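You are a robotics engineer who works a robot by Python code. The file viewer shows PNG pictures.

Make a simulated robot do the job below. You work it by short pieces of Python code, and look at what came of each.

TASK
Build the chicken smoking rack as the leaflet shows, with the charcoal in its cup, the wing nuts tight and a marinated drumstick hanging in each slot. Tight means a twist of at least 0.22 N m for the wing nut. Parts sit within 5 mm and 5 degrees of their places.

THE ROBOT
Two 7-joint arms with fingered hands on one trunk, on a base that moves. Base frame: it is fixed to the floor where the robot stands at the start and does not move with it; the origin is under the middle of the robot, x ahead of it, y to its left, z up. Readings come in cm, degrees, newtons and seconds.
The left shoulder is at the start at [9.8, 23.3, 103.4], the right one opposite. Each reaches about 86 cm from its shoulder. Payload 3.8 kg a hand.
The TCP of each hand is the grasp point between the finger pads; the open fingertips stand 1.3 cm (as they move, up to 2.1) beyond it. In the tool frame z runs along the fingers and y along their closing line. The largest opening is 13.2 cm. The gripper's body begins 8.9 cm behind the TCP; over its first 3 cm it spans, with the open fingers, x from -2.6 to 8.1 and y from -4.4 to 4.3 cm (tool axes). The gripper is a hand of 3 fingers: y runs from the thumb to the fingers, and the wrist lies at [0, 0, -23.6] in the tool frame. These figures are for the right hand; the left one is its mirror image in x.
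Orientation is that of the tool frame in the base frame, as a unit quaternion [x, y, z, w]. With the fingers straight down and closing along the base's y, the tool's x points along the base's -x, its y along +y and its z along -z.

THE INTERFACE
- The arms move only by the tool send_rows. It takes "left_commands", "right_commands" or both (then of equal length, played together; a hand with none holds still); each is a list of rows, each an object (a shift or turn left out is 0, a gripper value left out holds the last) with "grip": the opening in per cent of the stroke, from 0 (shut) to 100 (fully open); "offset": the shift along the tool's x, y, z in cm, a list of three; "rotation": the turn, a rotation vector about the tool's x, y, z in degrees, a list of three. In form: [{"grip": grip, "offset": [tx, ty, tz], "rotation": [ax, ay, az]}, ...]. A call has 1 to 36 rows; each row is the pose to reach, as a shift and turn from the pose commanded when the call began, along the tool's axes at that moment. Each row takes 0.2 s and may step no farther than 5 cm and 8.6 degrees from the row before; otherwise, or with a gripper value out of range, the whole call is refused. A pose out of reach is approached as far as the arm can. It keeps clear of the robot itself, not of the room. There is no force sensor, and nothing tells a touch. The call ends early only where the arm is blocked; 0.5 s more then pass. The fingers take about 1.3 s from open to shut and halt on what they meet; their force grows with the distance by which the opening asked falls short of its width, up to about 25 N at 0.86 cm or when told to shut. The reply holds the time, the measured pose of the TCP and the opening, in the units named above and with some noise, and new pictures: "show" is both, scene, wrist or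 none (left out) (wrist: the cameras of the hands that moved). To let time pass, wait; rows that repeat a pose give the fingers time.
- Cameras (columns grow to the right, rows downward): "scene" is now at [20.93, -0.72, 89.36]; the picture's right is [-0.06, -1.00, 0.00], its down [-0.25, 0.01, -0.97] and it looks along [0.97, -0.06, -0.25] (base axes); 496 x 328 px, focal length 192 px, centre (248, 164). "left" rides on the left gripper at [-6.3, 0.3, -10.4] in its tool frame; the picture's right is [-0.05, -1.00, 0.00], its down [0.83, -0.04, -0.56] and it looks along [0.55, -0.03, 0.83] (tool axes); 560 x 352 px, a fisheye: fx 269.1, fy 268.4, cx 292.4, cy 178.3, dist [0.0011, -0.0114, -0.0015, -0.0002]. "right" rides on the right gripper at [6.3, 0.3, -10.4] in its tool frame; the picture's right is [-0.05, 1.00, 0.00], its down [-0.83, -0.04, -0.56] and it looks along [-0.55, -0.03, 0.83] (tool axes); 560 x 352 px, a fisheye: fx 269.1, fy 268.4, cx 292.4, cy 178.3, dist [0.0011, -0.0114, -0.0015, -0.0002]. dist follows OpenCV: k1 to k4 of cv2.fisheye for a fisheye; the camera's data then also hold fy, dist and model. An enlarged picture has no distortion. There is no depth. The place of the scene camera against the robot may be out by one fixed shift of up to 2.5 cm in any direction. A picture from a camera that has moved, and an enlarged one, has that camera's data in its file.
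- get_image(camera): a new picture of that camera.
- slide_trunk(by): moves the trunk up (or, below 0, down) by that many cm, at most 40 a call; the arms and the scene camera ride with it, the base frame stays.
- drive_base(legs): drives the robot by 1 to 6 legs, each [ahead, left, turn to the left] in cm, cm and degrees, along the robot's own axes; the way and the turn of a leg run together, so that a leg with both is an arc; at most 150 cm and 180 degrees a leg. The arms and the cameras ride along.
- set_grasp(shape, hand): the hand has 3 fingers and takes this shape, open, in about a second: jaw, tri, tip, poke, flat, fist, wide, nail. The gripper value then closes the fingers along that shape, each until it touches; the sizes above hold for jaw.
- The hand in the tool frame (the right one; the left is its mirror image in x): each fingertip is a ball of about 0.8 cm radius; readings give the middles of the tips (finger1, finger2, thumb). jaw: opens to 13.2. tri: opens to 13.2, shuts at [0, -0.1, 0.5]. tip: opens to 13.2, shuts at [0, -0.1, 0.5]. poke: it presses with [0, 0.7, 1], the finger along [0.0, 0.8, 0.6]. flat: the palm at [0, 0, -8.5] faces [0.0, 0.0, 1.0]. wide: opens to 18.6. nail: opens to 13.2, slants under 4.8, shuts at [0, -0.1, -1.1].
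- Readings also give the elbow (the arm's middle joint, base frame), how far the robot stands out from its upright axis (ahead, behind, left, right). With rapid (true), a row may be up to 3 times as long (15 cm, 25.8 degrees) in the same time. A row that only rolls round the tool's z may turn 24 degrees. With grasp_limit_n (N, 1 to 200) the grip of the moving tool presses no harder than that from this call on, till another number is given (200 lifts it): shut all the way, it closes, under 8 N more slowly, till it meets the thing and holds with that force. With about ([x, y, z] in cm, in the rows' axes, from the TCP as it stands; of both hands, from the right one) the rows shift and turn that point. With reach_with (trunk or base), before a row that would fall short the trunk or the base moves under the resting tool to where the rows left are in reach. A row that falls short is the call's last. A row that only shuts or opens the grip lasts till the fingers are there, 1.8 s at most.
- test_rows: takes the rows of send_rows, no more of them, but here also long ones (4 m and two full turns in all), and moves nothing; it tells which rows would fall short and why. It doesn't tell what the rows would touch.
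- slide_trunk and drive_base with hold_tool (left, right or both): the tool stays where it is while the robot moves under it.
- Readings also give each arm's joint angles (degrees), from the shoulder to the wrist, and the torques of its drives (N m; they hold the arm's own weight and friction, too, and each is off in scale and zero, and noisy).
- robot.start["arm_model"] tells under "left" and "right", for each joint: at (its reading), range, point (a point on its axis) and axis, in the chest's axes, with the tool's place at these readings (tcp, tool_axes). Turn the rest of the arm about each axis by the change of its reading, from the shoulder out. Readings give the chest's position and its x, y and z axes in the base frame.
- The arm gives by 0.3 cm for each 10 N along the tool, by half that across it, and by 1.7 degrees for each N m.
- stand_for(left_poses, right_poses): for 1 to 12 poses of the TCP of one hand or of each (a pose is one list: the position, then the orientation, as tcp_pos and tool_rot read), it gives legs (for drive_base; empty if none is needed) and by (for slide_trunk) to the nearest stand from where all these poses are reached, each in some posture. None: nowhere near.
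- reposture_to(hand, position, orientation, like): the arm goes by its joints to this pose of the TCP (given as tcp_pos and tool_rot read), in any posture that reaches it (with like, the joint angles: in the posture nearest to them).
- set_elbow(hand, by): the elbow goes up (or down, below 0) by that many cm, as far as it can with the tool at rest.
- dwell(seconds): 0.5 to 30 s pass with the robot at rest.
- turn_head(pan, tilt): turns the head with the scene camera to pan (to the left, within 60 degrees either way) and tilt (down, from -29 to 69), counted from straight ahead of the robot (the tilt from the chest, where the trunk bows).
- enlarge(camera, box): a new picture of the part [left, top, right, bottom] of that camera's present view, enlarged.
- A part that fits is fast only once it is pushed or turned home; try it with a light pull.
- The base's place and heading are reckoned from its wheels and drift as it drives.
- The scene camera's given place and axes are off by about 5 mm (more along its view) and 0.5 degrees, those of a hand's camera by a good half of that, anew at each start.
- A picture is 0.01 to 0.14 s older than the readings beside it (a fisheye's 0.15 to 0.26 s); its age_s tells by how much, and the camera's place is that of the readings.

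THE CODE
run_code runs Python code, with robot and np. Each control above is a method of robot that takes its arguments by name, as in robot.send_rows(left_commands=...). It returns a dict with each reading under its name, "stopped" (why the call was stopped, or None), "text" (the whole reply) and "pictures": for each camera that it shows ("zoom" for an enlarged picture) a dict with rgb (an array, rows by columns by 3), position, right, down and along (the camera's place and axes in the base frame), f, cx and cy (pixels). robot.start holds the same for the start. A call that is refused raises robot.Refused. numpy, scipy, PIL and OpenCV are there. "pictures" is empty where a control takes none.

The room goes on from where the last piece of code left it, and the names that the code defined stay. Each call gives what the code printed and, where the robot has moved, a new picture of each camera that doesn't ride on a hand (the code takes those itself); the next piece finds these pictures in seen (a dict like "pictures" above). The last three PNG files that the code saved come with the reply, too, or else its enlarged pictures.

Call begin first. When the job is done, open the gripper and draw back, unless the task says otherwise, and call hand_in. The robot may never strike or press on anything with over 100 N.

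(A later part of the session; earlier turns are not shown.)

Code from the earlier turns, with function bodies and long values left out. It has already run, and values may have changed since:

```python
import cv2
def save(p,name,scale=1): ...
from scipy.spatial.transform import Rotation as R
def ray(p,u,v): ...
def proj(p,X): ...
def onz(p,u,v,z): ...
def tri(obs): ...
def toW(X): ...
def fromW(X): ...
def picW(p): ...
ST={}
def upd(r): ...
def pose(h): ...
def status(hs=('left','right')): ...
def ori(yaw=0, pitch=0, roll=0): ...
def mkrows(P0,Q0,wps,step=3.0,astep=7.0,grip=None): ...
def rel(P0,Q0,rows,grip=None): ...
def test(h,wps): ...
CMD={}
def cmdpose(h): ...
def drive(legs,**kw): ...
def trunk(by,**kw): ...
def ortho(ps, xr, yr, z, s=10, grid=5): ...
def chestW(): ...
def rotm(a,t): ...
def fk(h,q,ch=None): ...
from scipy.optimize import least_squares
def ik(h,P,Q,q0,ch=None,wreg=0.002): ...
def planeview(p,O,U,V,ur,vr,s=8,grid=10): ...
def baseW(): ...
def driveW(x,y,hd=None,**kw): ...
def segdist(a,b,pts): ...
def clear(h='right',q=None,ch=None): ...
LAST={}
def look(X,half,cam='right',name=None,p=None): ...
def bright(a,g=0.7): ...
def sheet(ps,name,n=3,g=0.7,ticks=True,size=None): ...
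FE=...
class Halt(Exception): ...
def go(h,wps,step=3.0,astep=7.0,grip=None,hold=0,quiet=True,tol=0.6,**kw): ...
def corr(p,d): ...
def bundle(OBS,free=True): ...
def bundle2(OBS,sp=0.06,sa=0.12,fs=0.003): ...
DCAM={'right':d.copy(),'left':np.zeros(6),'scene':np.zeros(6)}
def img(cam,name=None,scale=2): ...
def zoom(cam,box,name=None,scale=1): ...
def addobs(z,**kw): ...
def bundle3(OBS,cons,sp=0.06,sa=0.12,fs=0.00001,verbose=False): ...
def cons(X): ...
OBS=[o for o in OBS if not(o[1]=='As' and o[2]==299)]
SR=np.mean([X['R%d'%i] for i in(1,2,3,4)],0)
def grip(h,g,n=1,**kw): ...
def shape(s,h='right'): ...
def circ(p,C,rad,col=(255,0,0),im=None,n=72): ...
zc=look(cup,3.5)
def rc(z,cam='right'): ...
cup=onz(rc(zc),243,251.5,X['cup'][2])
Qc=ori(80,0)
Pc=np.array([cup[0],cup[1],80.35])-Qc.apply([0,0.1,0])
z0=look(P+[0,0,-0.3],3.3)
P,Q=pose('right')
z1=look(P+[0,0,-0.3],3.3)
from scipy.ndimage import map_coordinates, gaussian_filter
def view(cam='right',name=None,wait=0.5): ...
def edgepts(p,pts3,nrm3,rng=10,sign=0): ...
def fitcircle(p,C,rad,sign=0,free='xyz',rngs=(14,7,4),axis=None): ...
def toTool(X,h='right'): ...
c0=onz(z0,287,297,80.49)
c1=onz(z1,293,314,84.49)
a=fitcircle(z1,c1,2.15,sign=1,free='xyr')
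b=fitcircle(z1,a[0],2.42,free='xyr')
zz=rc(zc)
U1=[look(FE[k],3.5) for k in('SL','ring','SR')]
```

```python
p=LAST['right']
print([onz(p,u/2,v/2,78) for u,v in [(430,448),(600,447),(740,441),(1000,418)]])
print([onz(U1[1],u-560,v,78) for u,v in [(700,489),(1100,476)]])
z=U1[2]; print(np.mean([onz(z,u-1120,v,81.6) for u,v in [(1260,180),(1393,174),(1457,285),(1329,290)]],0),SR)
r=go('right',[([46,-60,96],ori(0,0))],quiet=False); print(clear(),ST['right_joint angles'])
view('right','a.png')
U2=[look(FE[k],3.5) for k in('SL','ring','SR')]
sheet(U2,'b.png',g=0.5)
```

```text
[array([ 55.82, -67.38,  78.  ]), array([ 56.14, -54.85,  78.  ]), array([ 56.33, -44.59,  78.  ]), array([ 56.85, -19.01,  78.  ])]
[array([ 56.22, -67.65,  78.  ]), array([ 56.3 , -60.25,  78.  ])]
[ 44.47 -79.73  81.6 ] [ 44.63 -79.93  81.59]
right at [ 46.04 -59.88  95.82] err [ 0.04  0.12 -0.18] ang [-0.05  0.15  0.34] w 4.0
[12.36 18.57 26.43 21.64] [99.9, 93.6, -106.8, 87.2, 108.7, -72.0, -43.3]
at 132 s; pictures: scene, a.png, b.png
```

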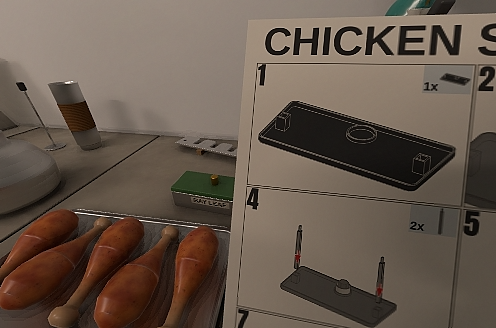

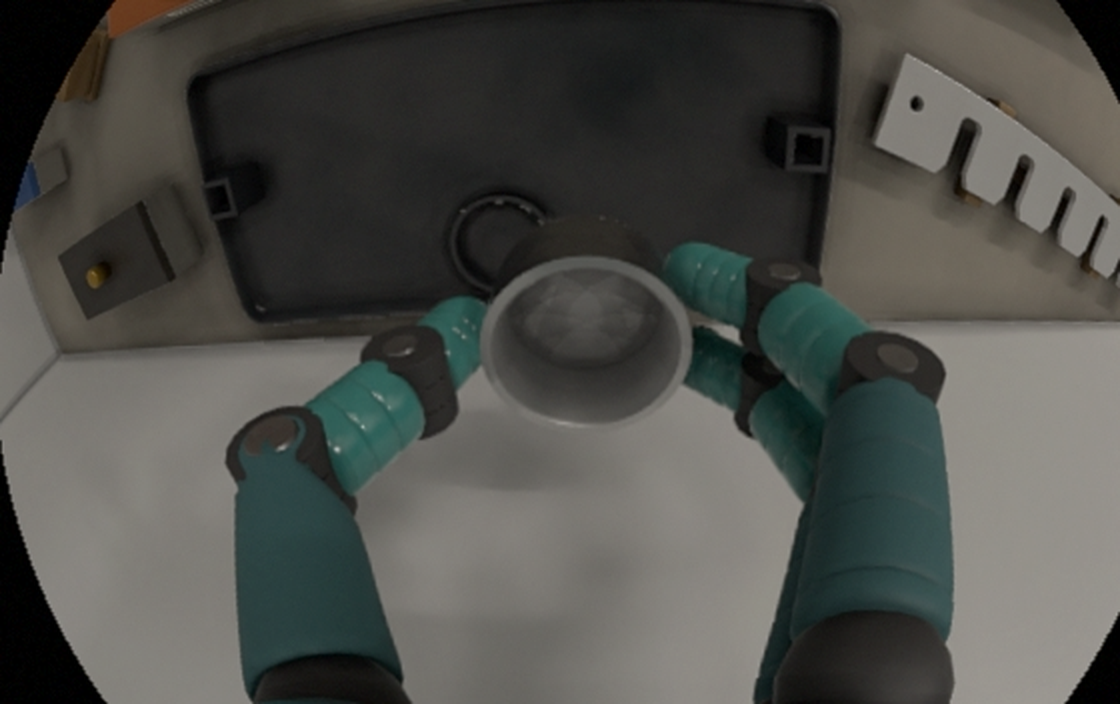

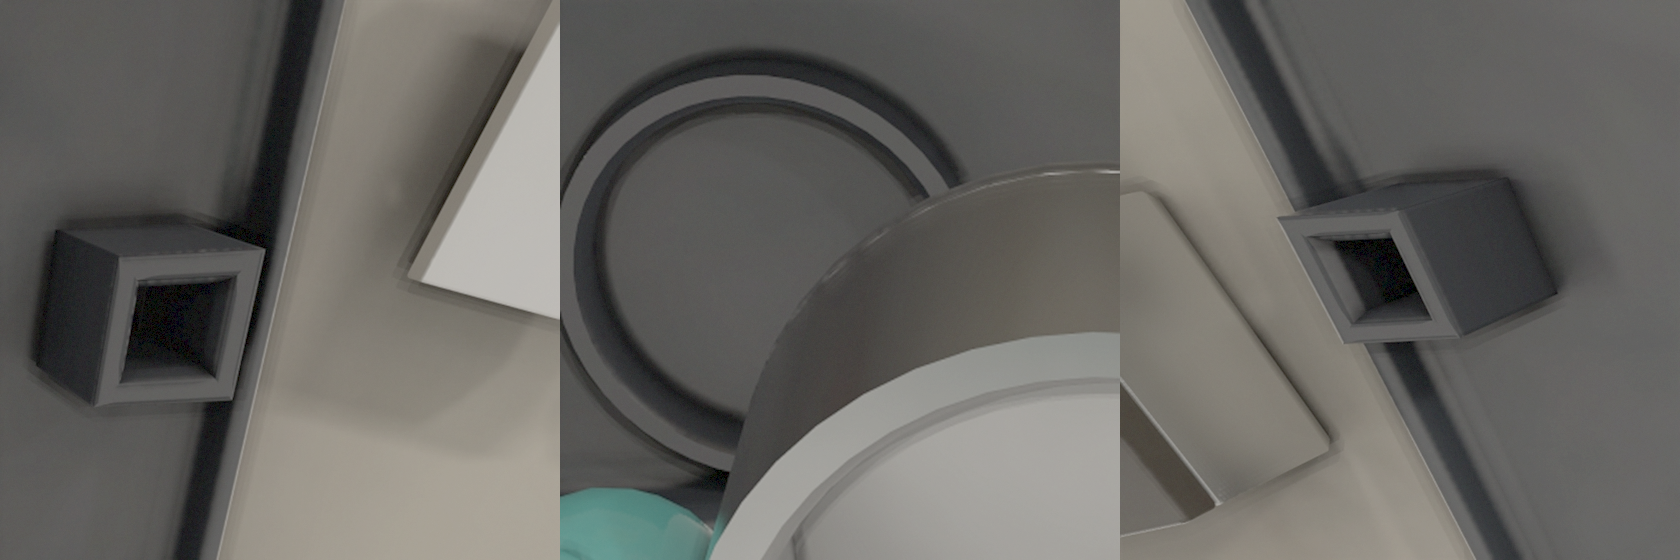

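```python
z=U2[0]; sl=np.mean([onz(z,u,v,81.6) for u,v in [(119,257),(265,250),(232,401),(97,405)]],0)
z=U2[2]; sr=np.mean([onz(z,u-1120,v,81.6) for u,v in [(1279,218),(1402,211),(1461,338),(1346,342)]],0)
print(sl,sr,np.linalg.norm(sl-sr))
ring=fitcircle(U2[1],[49.9,-64.3,79.35],2.57,sign=1,free='xyr',rngs=(16,8,4)); print(ring)
ring=ring[0]
Q0=ori(0,0)
Pt=np.array([ring[0]-0.25,ring[1]-0.12,0])
r=go('right',[(Pt+[-2,0,90],Q0)],quiet=False); print(clear(),ST['right_joint angles'])
r=go('right',[(Pt+[-0.5,0,85],Q0),(Pt+[0,0,82.6],Q0)],step=1.2,quiet=False); print(clear(),ST['right_joint angles'])
view('right','a.png')
z=look(ring+[0,0,0.5],4); save(circ(z,ring,2.57),'b.png')
```

```text
[ 44.76 -49.13  81.6 ] [ 44.71 -80.04  81.6 ] 30.900829634799063
(array([ 49.75, -64.36,  79.35]), np.float64(2.6920372570350484), 1.127273189699999)
right at [ 47.46 -64.47  90.  ] err [-0.04  0.    0.  ] ang [-0.1   0.05  0.34] w 4.0
[11.23 16.9  27.83 23.82] [90.7, 93.4, -107.9, 82.6, 110.4, -63.6, -50.8]
right at [ 49.5  -64.34  82.42] err [ 0.    0.13 -0.18] ang [-0.1   0.05  0.34] w 4.0
[ 8.75 15.06 29.97 28.42] [83.9, 85.3, -110.7, 72.8, 115.9, -55.0, -56.4]
at 135 s; pictures: scene, a.png, b.png
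```

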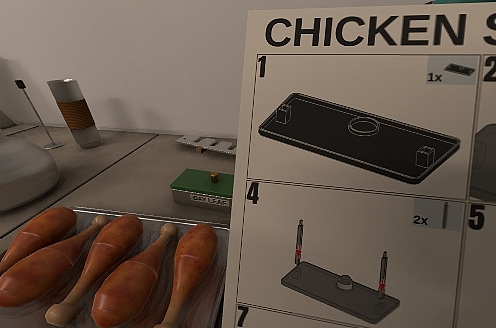

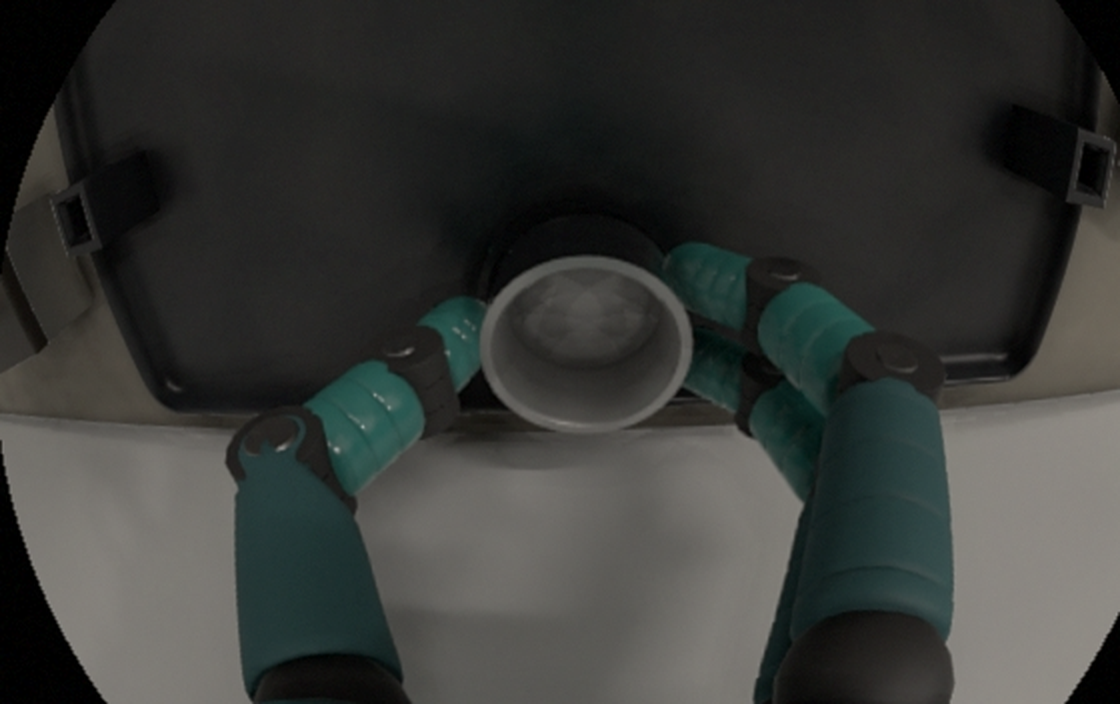

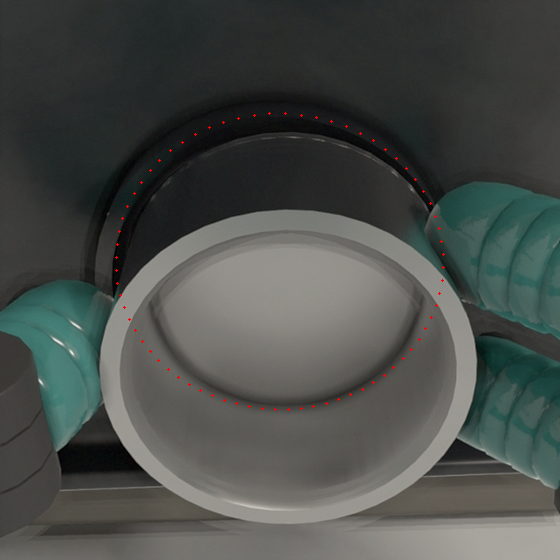

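```python
zb=dict(z); zb['rgb']=np.clip((z['rgb']/255.)**0.45*330-30,0,255).astype(np.uint8)
c=fitcircle(z,onz(z,289,360,82.58),2.17,sign=1,free='xyr'); print(c,toTool(c[0]))
co=fitcircle(z,c[0],2.43,free='xyr'); print(co)
im=circ(zb,co[0]-[0,0,2.5],co[1],col=(0,255,0),im=zb['rgb'].copy(),n=48)
rg=np.array([50.1,-64.55,79.35])
im=circ(zb,rg,2.57,im=im,n=48); im=circ(zb,rg,2.84,im=im,n=48)
save(np.hstack([zb['rgb'],im]),'a.png',1.5)
im=circ(U2[1],rg,2.57); save(circ(U2[1],rg,2.84,im=im),'b.png')
```

```text
(array([ 49.31, -64.19,  82.58]), np.float64(2.14549601571974), 1.8421800336032783) [ 0.12  0.16 -0.18]
(array([ 49.33, -64.22,  82.58]), np.float64(2.4408627718504956), 1.7393572347286108)
at 135 s; pictures: a.png, b.png
```

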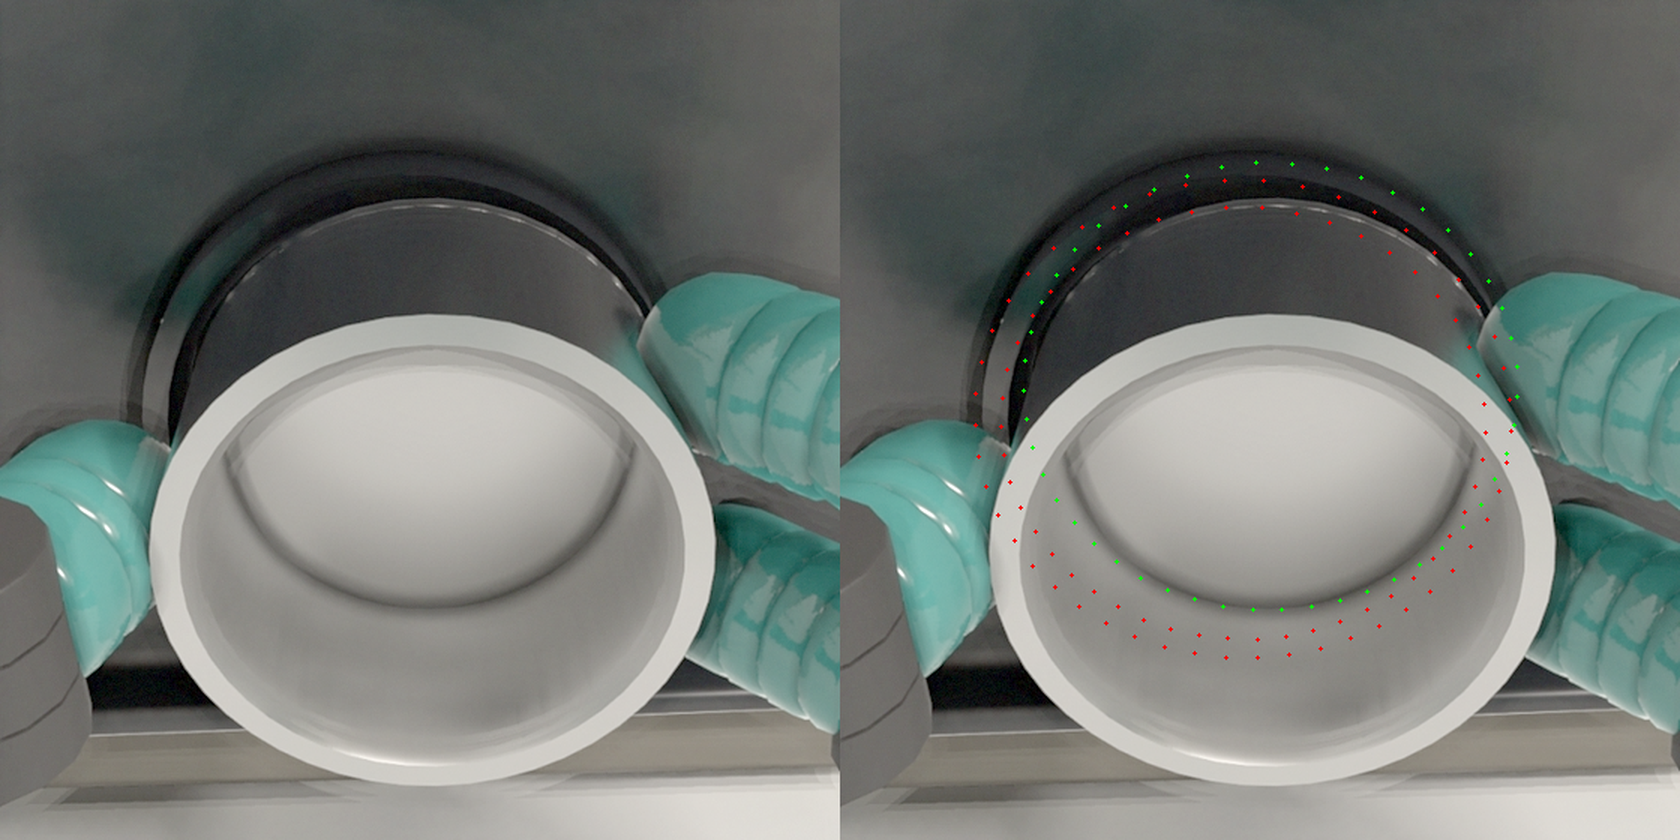

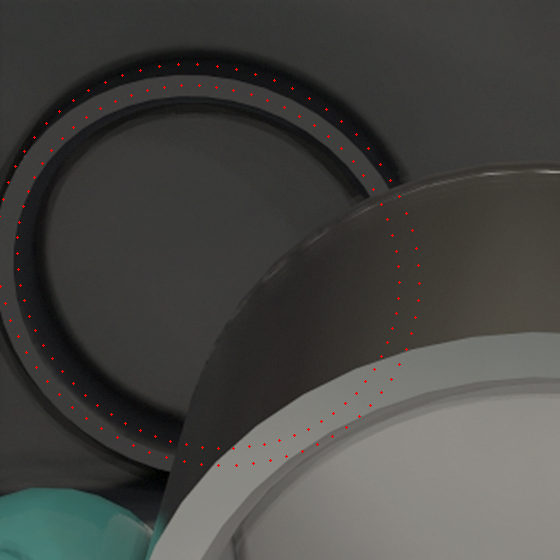

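```python
status(['right'])
print(toTool(z['raw']['position']),toTool(LAST['right']['raw']['position']),z['f'],z['cx'],z['cy'],z['age_s'])
view(); z=look(ring+[0,0,0.5],4)
status(['right'])
print(toTool(z['raw']['position']),toTool(LAST['right']['raw']['position']),z['f'],z['cx'],z['cy'],z['age_s'])
P,Q=pose('right')
C=P+Q.apply([-0.4,0.12,-0.16]); print(C,onz(z,289,360,C[2]))
im=circ(z,C,2.435); im=circ(z,C-[0,0,2.5],2.435,col=(0,255,0),im=im); save(im,'a.png',1.5)
```

```text
t 135.2 base [-20.05 -47.34] 39.0 chest [-20.61 -47.68 117.6 ] trunk [-47.5, 0.7]
right [ 49.43 -64.35  82.4 ] x [-1.   -0.01  0.  ] y [-0.01  1.   -0.  ] z [-0. -0. -1.] w 4.0 jaw
   q [83.9, 85.3, -110.7, 72.9, 115.8, -54.9, -56.3] elbow [ 27.45 -75.68 122.38] tq [12.24, 7.52, 4.23, -2.49, -0.06, -0.08, -0.03]
[  6.34   0.37 -10.47] [  6.34   0.37 -10.47] 942.5 285.4 387.1 0.183
t 135.7 base [-20.05 -47.34] 39.0 chest [-20.61 -47.68 117.6 ] trunk [-47.5, 0.7]
right [ 49.44 -64.34  82.42] x [-1.   -0.01  0.  ] y [-0.01  1.   -0.  ] z [-0. -0. -1.] w 4.0 jaw
   q [83.9, 85.3, -110.7, 72.9, 115.8, -54.9, -56.3] elbow [ 27.18 -76.02 122.14] tq [11.94, 7.17, 3.94, -2.28, -0.02, -0.08, 0.03]
[  6.34   0.37 -10.46] [  6.34   0.37 -10.46] 942.5 285.4 387.1 0.194
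[ 49.84 -64.22  82.58] [ 49.33 -64.19  82.58]
at 136 s; pictures: scene, a.png
```

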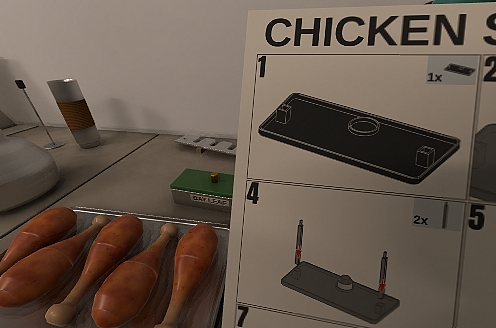

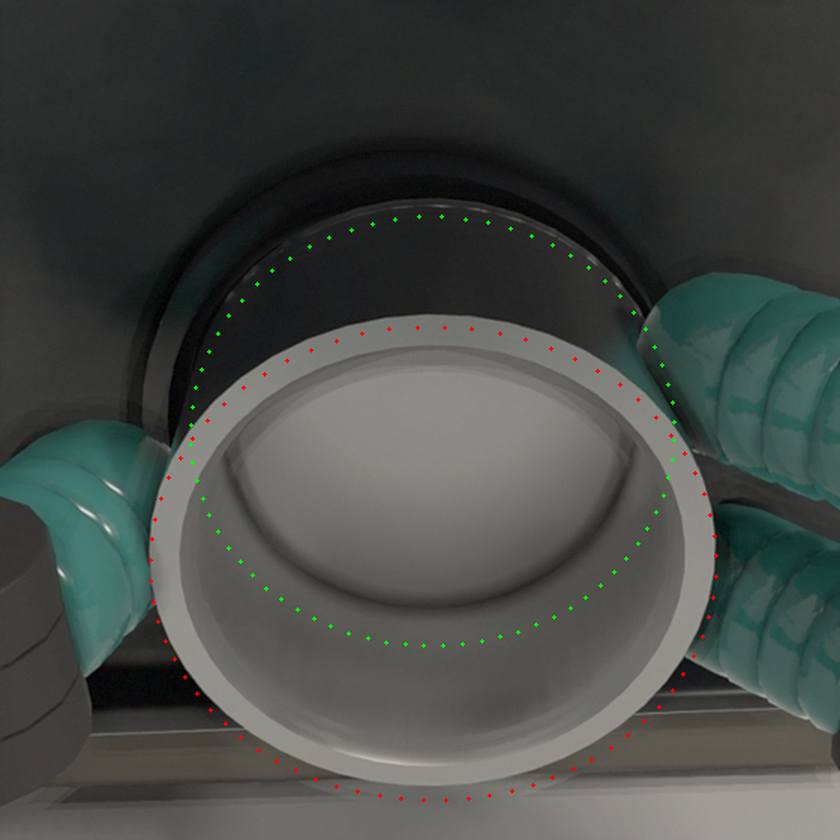

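```python
c=fitcircle(z,C-[0.15,0,0],2.435,free='xyr'); print(c,toTool(c[0]))
rg2=fitcircle(U2[1],[50.27,-64.62,79.35],2.57,sign=1,free='xyr',rngs=(7,4)); print(rg2)
def nudge(dP,h='right',Q=None,**kw):
    P0,Q0=cmdpose(h); return go(h,[(P0+np.asarray(dP,float),Q0 if Q is None else Q)],**kw)
nudge([50.15-c[0][0],-64.52-c[0][1],-0.3],quiet=False)
view(); z=look([50.15,-64.52,79.8],4)
P,Q=pose('right'); c=fitcircle(z,P+Q.apply([-0.25,0.12,-0.16]),2.435,free='xyr'); print(c)
zb=dict(z); zb['rgb']=np.clip((z['rgb']/255.)**0.45*330-30,0,255).astype(np.uint8)
rg=np.array([50.15,-64.52,79.35])
im=circ(zb,c[0]-[0,0,2.5],c[1],col=(0,255,0),im=zb['rgb'].copy(),n=48)
im=circ(zb,rg,2.57,im=im,n=48); im=circ(zb,rg,2.84,im=im,n=48)
save(np.hstack([zb['rgb'],im]),'a.png',1.5)
```

```text
(array([ 49.7 , -64.22,  82.58]), np.float64(2.4058162344350555), 0.6872916712241808) [-0.26  0.12 -0.16]
(array([ 50.27, -64.59,  79.35]), np.float64(2.6053497034186104), 0.4005508881213045)
right at [ 50.03 -64.74  82.21] err [ 0.08  0.03 -0.09] ang [0.   0.   0.34] w 4.0
(array([ 50.39, -64.62,  82.35]), np.float64(2.4500158274227957), 0.6287338976752677)
at 137 s; pictures: scene, a.png
```

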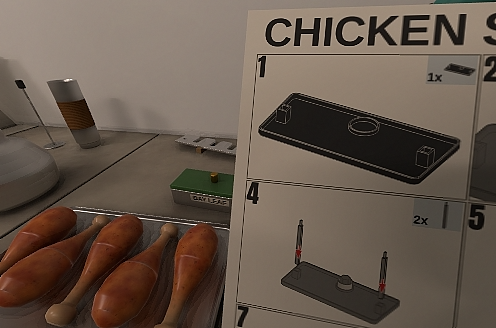

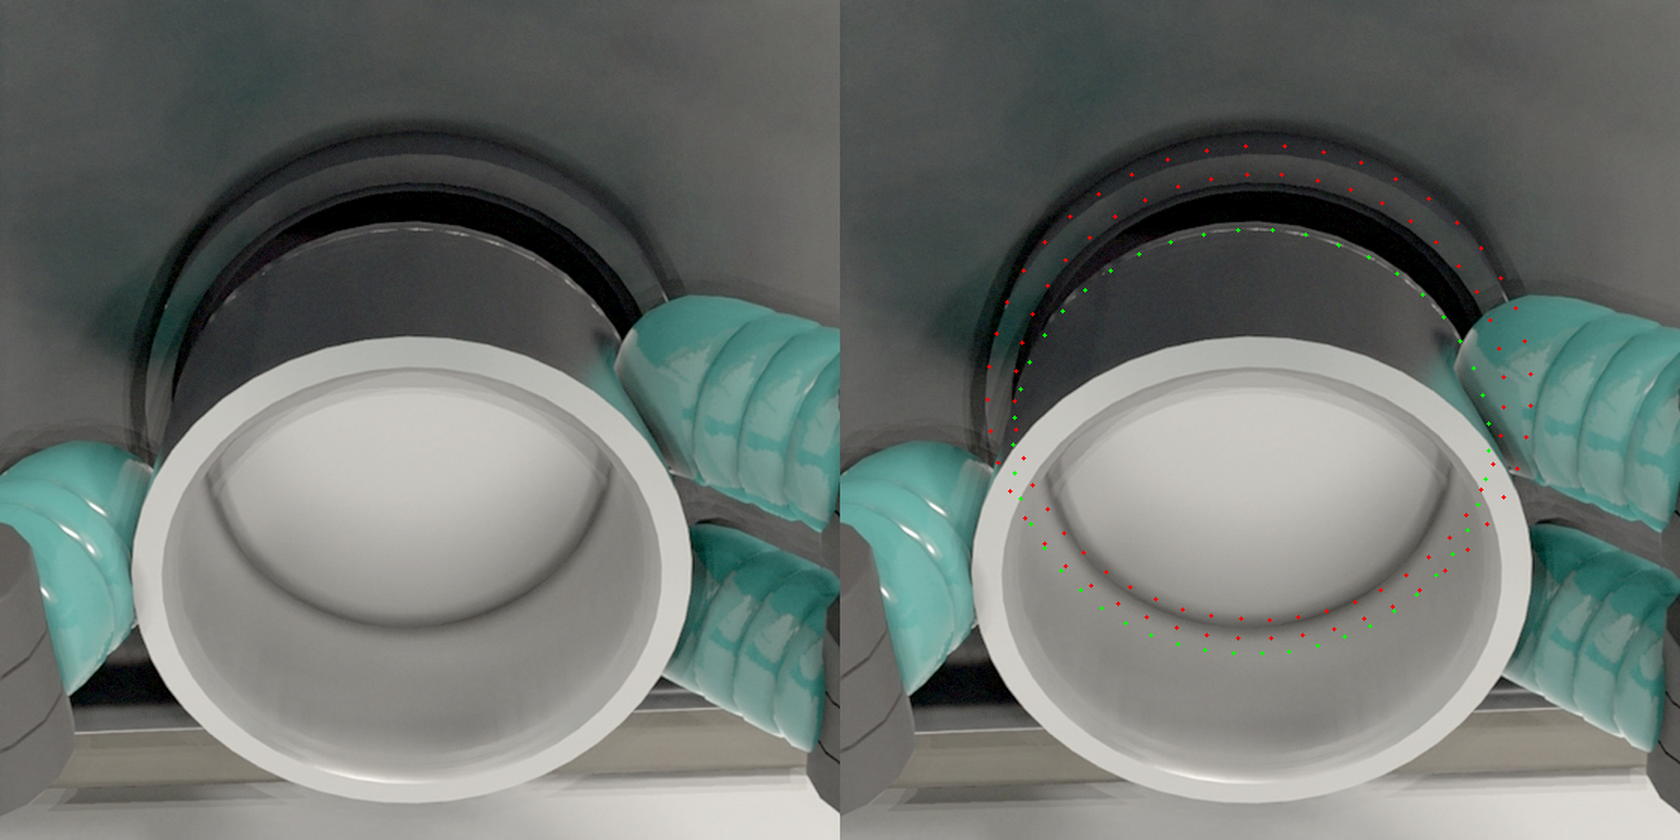

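```python
nudge([-0.05,0.05,-0.8],step=0.3,quiet=False); print(ST['right_joint torques'])
nudge([0,0,-0.7],step=0.25,quiet=False); print(ST['right_joint torques'])
view(); z=look([50.15,-64.52,79.8],4); print(pose('right')[0],ST['right_fingertips'])
P,Q=pose('right'); c=fitcircle(z,P+Q.apply([-0.25,0.12,-0.16]),2.435,free='xyr'); print(c,toTool(c[0]))
save(np.clip((z['rgb']/255.)**0.45*330-30,0,255).astype(np.uint8),'a.png',1.5)
```

```text
right at [ 49.94 -64.67  81.37] err [ 0.04  0.05 -0.13] ang [-0.21  0.1   0.34] w 4.0
[11.78, 7.4, 4.13, -2.44, 0.01, 0.05, -0.02]
right at [ 50.02 -64.54  80.83] err [0.12 0.18 0.03] ang [-0.1   0.05  0.34] w 4.01
[9.88, 7.67, 2.82, -2.08, -0.02, -0.24, -0.02]
[ 50.01 -64.55  80.83] [[1.28, 2.76, 0.52], [-1.2, 2.8, 0.52], [0.04, -2.93, 0.4]]
(array([ 50.32, -64.66,  80.99]), np.float64(2.414032780838084), 0.13213976761829702) [-0.31 -0.11 -0.16]
at 139 s; pictures: scene, a.png
```

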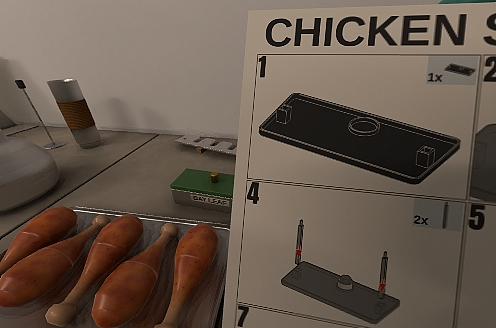

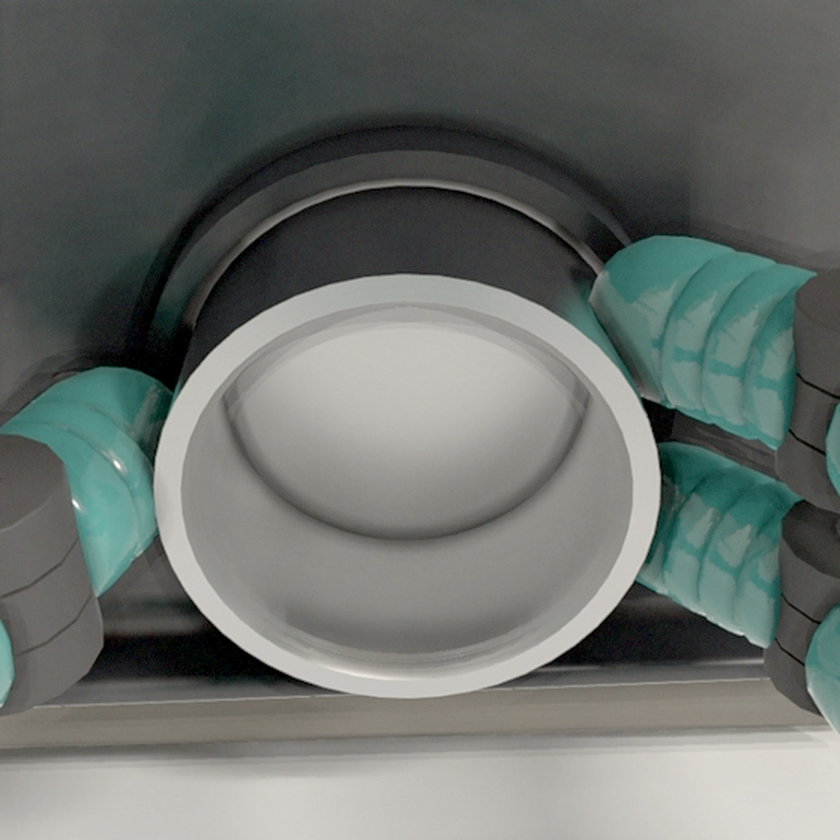

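```python
print(grip('right',52))
nudge([-0.5,0,5],step=1.5,quiet=False)
r=go('right',[([44,-64.5,92],ori(0,0))],quiet=False)
view('right','a.png'); z=look([50.25,-64.56,80],4)
c=fitcircle(z,[50.3,-64.6,80.95],2.41,free='xyz'); print(c)
save(np.clip((z['rgb']/255.)**0.45*330-30,0,255).astype(np.uint8),'b.png',1.2)
```

```text
6.78
right at [ 49.41 -64.65  85.75] err [ 0.    0.07 -0.05] ang [-0.21  0.1   0.24] w 6.77
right at [ 44.12 -64.44  91.83] err [ 0.12  0.06 -0.17] ang [-0.26 -0.    0.24] w 6.77
(array([ 50.26, -64.71,  80.94]), 2.41, 0.1957073906688811)
at 143 s; pictures: scene, a.png, b.png
```

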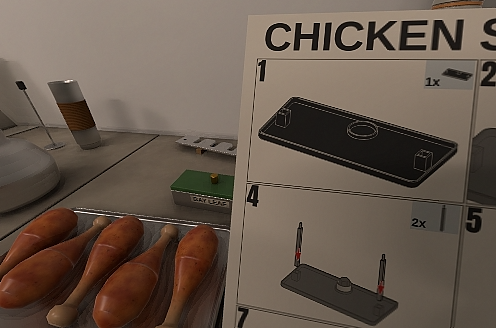

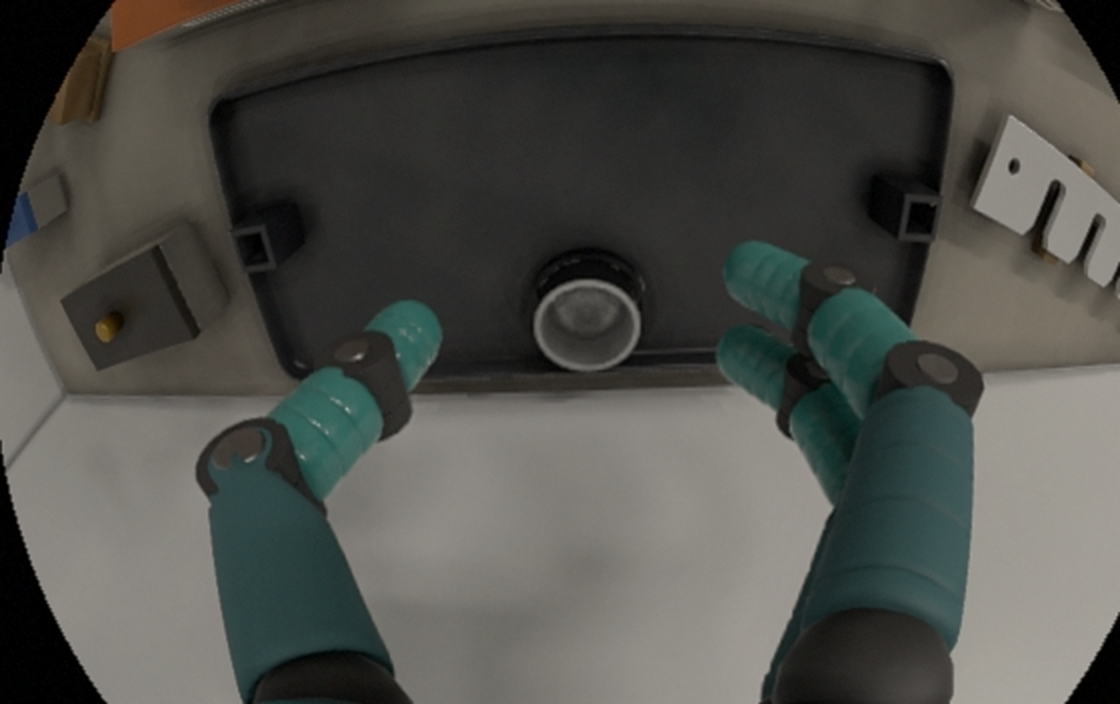

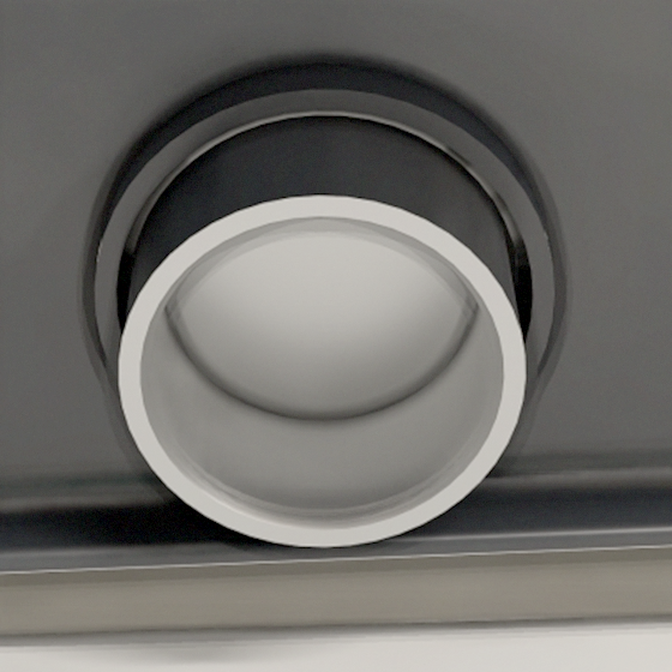

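```python
def sqpts(C,a,ang=0,n=12):
    s=np.linspace(-0.8,0.8,n)*a/2; P=[];N=[]
    for k in range(4):
        Rk=R.from_euler('z',ang+90*k,degrees=True)
        P+=list(Rk.apply(np.stack([np.full(n,a/2),s,0*s],1))); N+=[Rk.apply([1,0,0])]*n
    return np.asarray(C)+np.array(P),np.array(N)
def fitsq(p,C,a=2.26,ang=0,sign=-1,rngs=(16,8,4)):
    C=np.array(C,float)
    for rng in rngs:
        P,N=sqpts(C,a,ang); e,n=edgepts(p,P,N,rng,sign); ok=~np.isnan(e[:,0])
        if ok.sum()<30: return None,9
        def f(x): return np.sum((proj(p,sqpts([x[0],x[1],C[2]],a,ang)[0][ok])-e[ok,:2])*n[ok],1)
        s=least_squares(f,C[:2],loss='cauchy',f_scale=1.0); C[:2]=s.x
    return C,float(np.median(np.abs(s.fun)))
def drawsq(p,C,a,ang=0,im=None,col=(255,0,0)):
    im=bright(p['rgb'],0.5).copy() if im is None else im
    for u,v in proj(p,sqpts(C,a,ang,6)[0]):
        if abs(u)<5000 and abs(v)<5000: cv2.circle(im,(int(round(u-.5)),int(round(v-.5))),1,col,-1)
    return im
CUP=np.array([50.26,-64.68,80.94]); SL=np.array([44.76,-49.13,81.6]); SR=np.array([44.71,-80.04,81.6])
grip('right',100)
OB2=[];shots=[]
def calview():
    view(); row=[]
    for k,C in(('cup',CUP),('SL',SL),('SR',SR)):
        z=look(C,3.3 if k=='cup' else 2.4)
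        if z is None: row.append(None); continue
        try:
            if k=='cup':
                c,_,e=fitcircle(z,C,2.14,sign=1,rngs=(18,9,4)); im=circ(z,c,2.14)
            else:
                c,e=fitsq(z,C); im=drawsq(z,c,2.26) if c is not None else None
        except Exception as ex: c=None;e=9;im=None
        if c is not None and e<0.7: OB2.append((z['raw'],k,*proj(z,c))); print(k,c,round(e,2),end=' | ')
        else: print(k,'bad',round(e,2),end=' | ')
        row.append(im)
    print(); shots.extend(row)
calview()
for P,Q in [([47,-64.5,87],ori(0,0)),([43,-68,88],ori(60,0)),([42,-58,88],ori(95,0)),([43,-70,92],ori(30,0)),([43,-58,88],ori(-60,0)),([42,-72,89],ori(-100,0)),([42,-64,104],ori(-40,0)),([38,-64,88],ori(0,25)),([42,-64,102],ori(0,0))]:
    go('right',[(P,Q)]); print(clear(),ST['right_joint angles'])
    calview()
sheet(shots,'a.png',n=6,g=1,size=280)
```

```text
cup [ 50.19 -64.7   81.09] 0.23 | SL [ 44.68 -49.23  81.6 ] 0.65 | SR bad 1.76 | 
[10.59 16.57 27.5  24.42] [93.2, 92.9, -114.2, 83.9, 111.5, -58.2, -50.7]
cup [ 50.27 -64.76  81.05] 0.24 | SL [ 44.71 -49.35  81.6 ] 0.62 | SR bad 1.49 | 
[11.4  15.46 23.41 23.25] [89.1, 103.3, -108.3, 95.7, 105.3, -58.9, -107.3]
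cup [ 50.26 -64.62  81.  ] 0.28 | SL bad 2.12 | SR [ 44.73 -80.02  81.6 ] 0.47 | 
[10.95 16.44 22.39 25.74] [90.2, 91.7, -105.6, 96.8, 102.5, -60.5, -127.8]
cup [ 50.2  -64.56  81.18] 0.17 | SL bad 1.13 | 
[12.54 16.42 23.34 19.85] [88.0, 107.3, -103.4, 95.5, 106.3, -64.8, -80.3]
cup [ 50.23 -64.57  81.02] 0.34 | SL bad 1.74 | SR bad 1.03 | 
[11.26 17.08 23.5  23.26] [93.8, 89.7, -110.9, 93.4, 105.3, -59.4, 24.7]
cup [ 50.25 -64.72  81.06] 0.29 | SL [ 44.74 -49.2   81.6 ] 0.22 | SR bad 1.07 | 
[12.64 15.44 22.28 25.92] [89.9, 107.6, -112.0, 96.2, 106.2, -58.6, 48.2]
cup [ 50.03 -64.64  81.14] 0.16 | SR [ 44.5  -80.01  81.6 ] 0.58 | 
[13.56 19.16 22.34 20.22] [101.2, 106.5, -94.5, 97.5, 106.6, -85.4, -1.1]
cup [ 50.   -64.58  81.19] 0.15 | SL bad 1.88 | SR [ 44.47 -80.03  81.6 ] 0.42 | 
[12.54  8.14  8.63 13.72] [80.2, 109.0, -104.6, 128.8, 52.4, -51.6, 4.6]
cup [ 50.38 -64.67  81.06] 0.25 | SL bad 1.64 | SR bad 2.49 | 
[13.15 18.62 22.33 18.23] [93.2, 106.1, -89.3, 98.2, 106.3, -82.5, -41.0]
cup [ 50.1  -64.54  80.98] 0.24 | SL [ 44.53 -49.07  81.6 ] 0.62 | SR bad 1.63 |
at 166 s; pictures: scene, a.png
```

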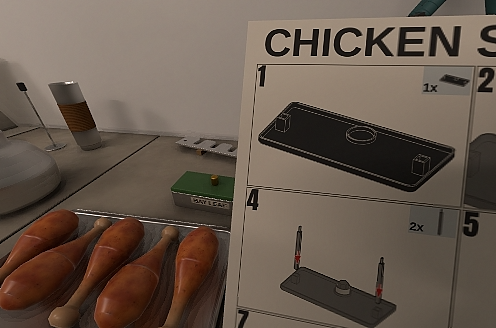

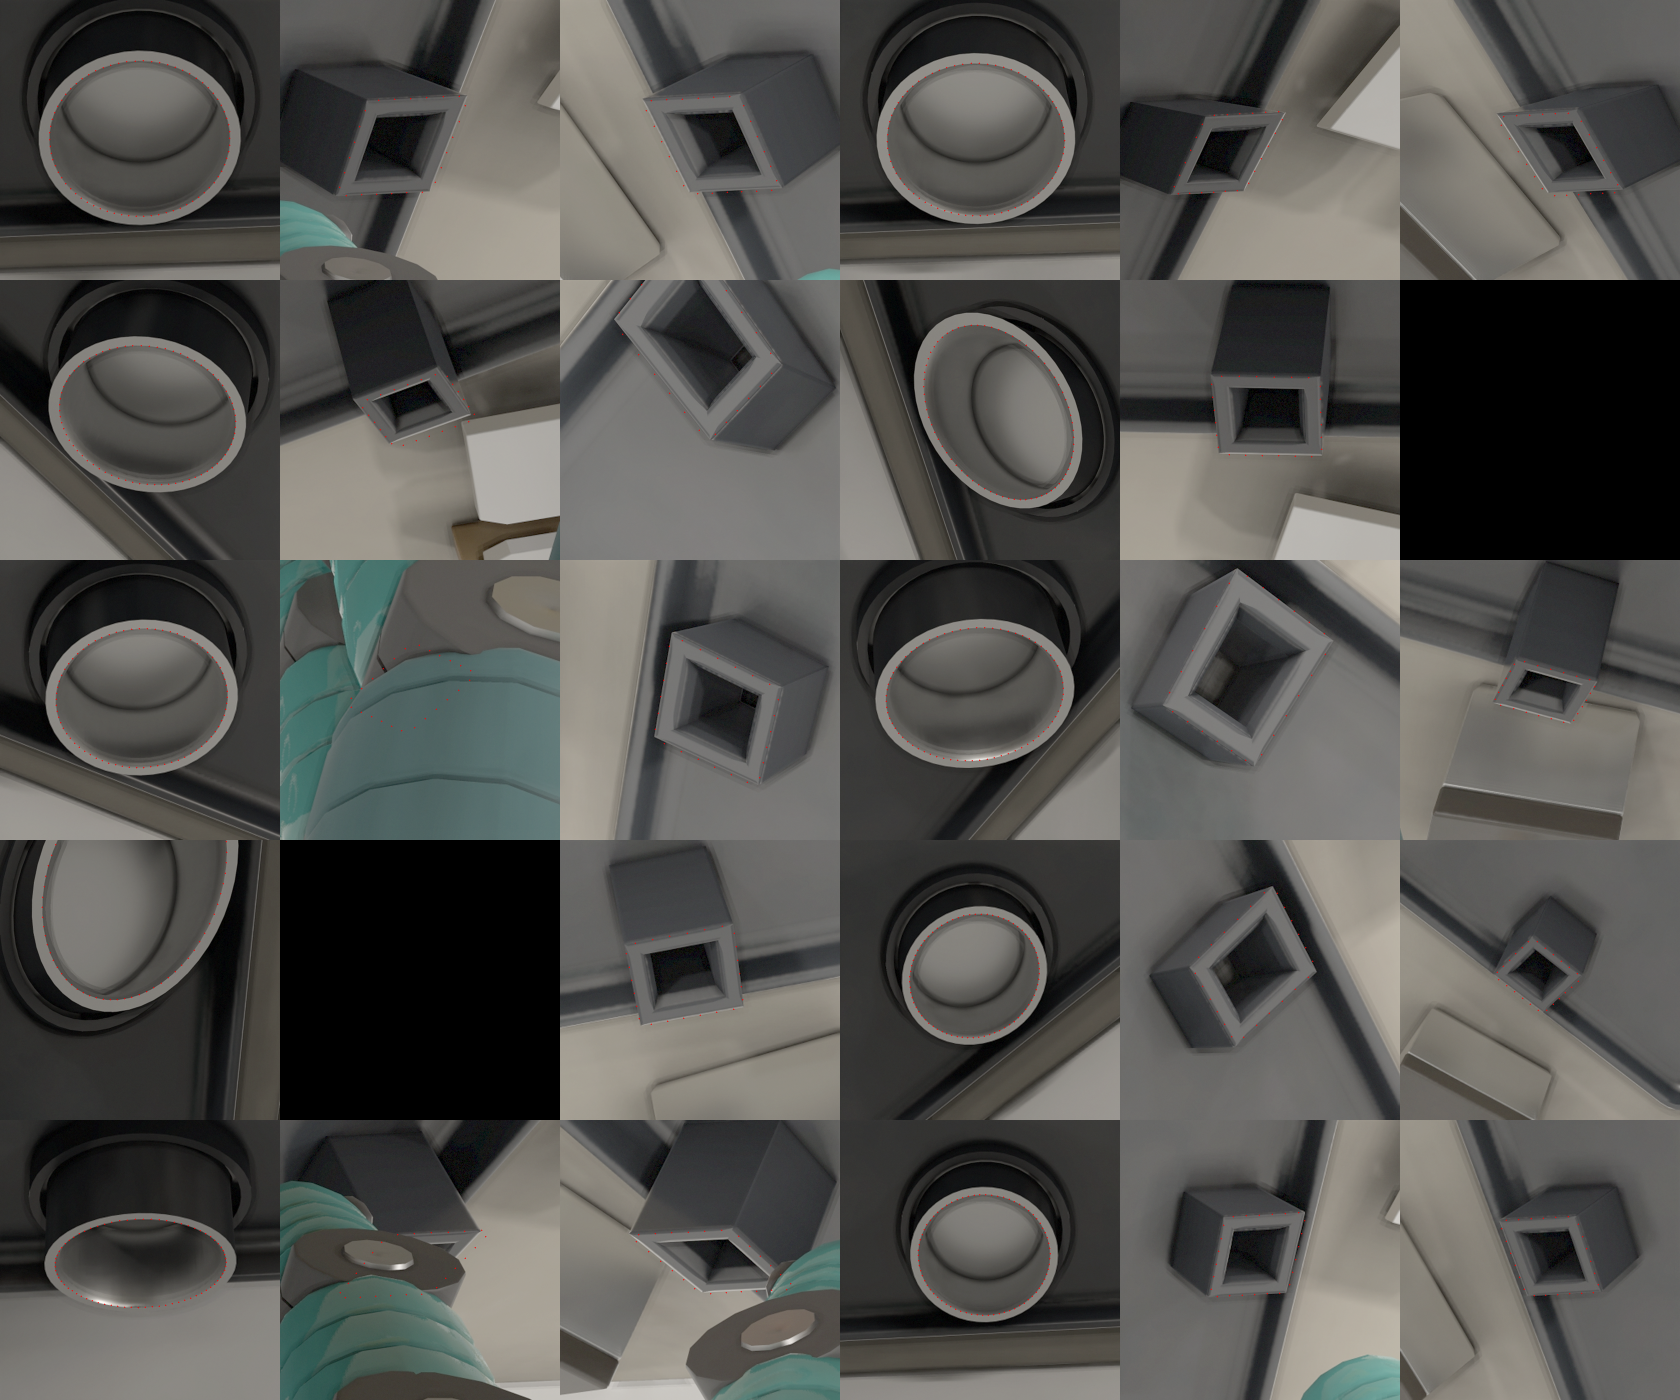

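```python
d2,X2=bundle3(OB2,lambda X:[X['SL'][2]-X['SR'][2],X['SL'][2]-X['cup'][2]-0.62],sp=0.05,sa=0.1,verbose=True); print(X2)
OBall=OBS+[(p,k+'2',u,v) for p,k,u,v in OB2]
d3,X3=bundle3([o for o in OBall if o[1] not in('cup','ring')],lambda X:cons(X)+[X['SL2'][2]-X['L1'][2],X['SR2'][2]-X['L1'][2]]); print({k:X3[k] for k in('SL2','SR2','cup2','A','L1b')})
print(DCAM['right'])
```

```text
cost 12.528535798108946 rms 0.0036176884288195666 d [ 0.13 -0.08 -0.24 -0.22  0.04  0.46] f 3.911930662469448e-08 sd [0.06 0.12 0.17 0.13 0.15 0.18 0.  ]
[[ 0.02 -0.   -0.01  0.01  0.04  0.01]
 [ 0.06 -0.01 -0.05  0.06  0.1   0.12]
 [ 0.02  0.01 -0.04 -0.03 -0.    0.04]
 [-0.01  0.02  0.01 -0.02 -0.01 -0.02]
 [-0.04 -0.01  0.    0.03 -0.07  0.  ]
 [-0.03 -0.06  0.05  0.08 -0.01 -0.09]
 [ 0.02  0.01 -0.02 -0.    0.02  0.04]
 [ 0.    0.02  0.04 -0.07  0.04 -0.04]
 [ 0.   -0.01  0.    0.03  0.01  0.  ]
 [-0.05  0.04  0.02 -0.1  -0.12 -0.01]]
[]
{'SL': array([ 44.68, -49.11,  81.94]), 'SR': array([ 44.58, -80.02,  81.95]), 'cup': array([ 50.21, -64.62,  81.33])}
cost 41.004105146876284 rms 0.007555229479380978 d [ 0.14 -0.12 -0.13 -0.09  0.02  0.24] f 3.292604841177177e-08 sd [0.04 0.11 0.15 0.09 0.09 0.08 0.  ]
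{'SL2': array([ 44.65, -49.09,  81.73]), 'SR2': array([ 44.63, -80.08,  81.73]), 'cup2': array([ 50.19, -64.6 ,  81.22]), 'A': array([ 41.75, -41.63,  79.85]), 'L1b': array([ 43.45, -50.1 ,  78.57])}
[ 0.08 -0.15  0.08  0.    0.05  0.27]
at 166 s; pictures: none, as the robot has not moved
```

```python
DCAM['right']=d3.copy()
TIP=[];ims=[]
for g in (100,60,25):
    grip('right',g); view()
    tips=np.array(ST['right_fingertips']); P,Q=pose('right')
    for i in range(3):
        Xw=P+Q.apply(tips[i]); z=look(Xw,1.5)
        TIP.append((g,i,tips[i],z,P,Q))
        o,dv=z['position'],Xw-z['position']; dv/=np.linalg.norm(dv)
        t=np.linspace(0,2*np.pi,36,endpoint=False); U=R.align_vectors([dv],[[0,0,1]])[0].apply(np.stack([np.cos(t),np.sin(t),0*t],1))
        im=bright(z['rgb']).copy()
        for u,v in proj(z,Xw+0.8*U): cv2.circle(im,(int(u),int(v)),2,(255,0,0),-1)
        ims.append(im)
sheet(ims,'a.png',g=1,size=400)
```

```text
at 171 s; pictures: scene, a.png
```

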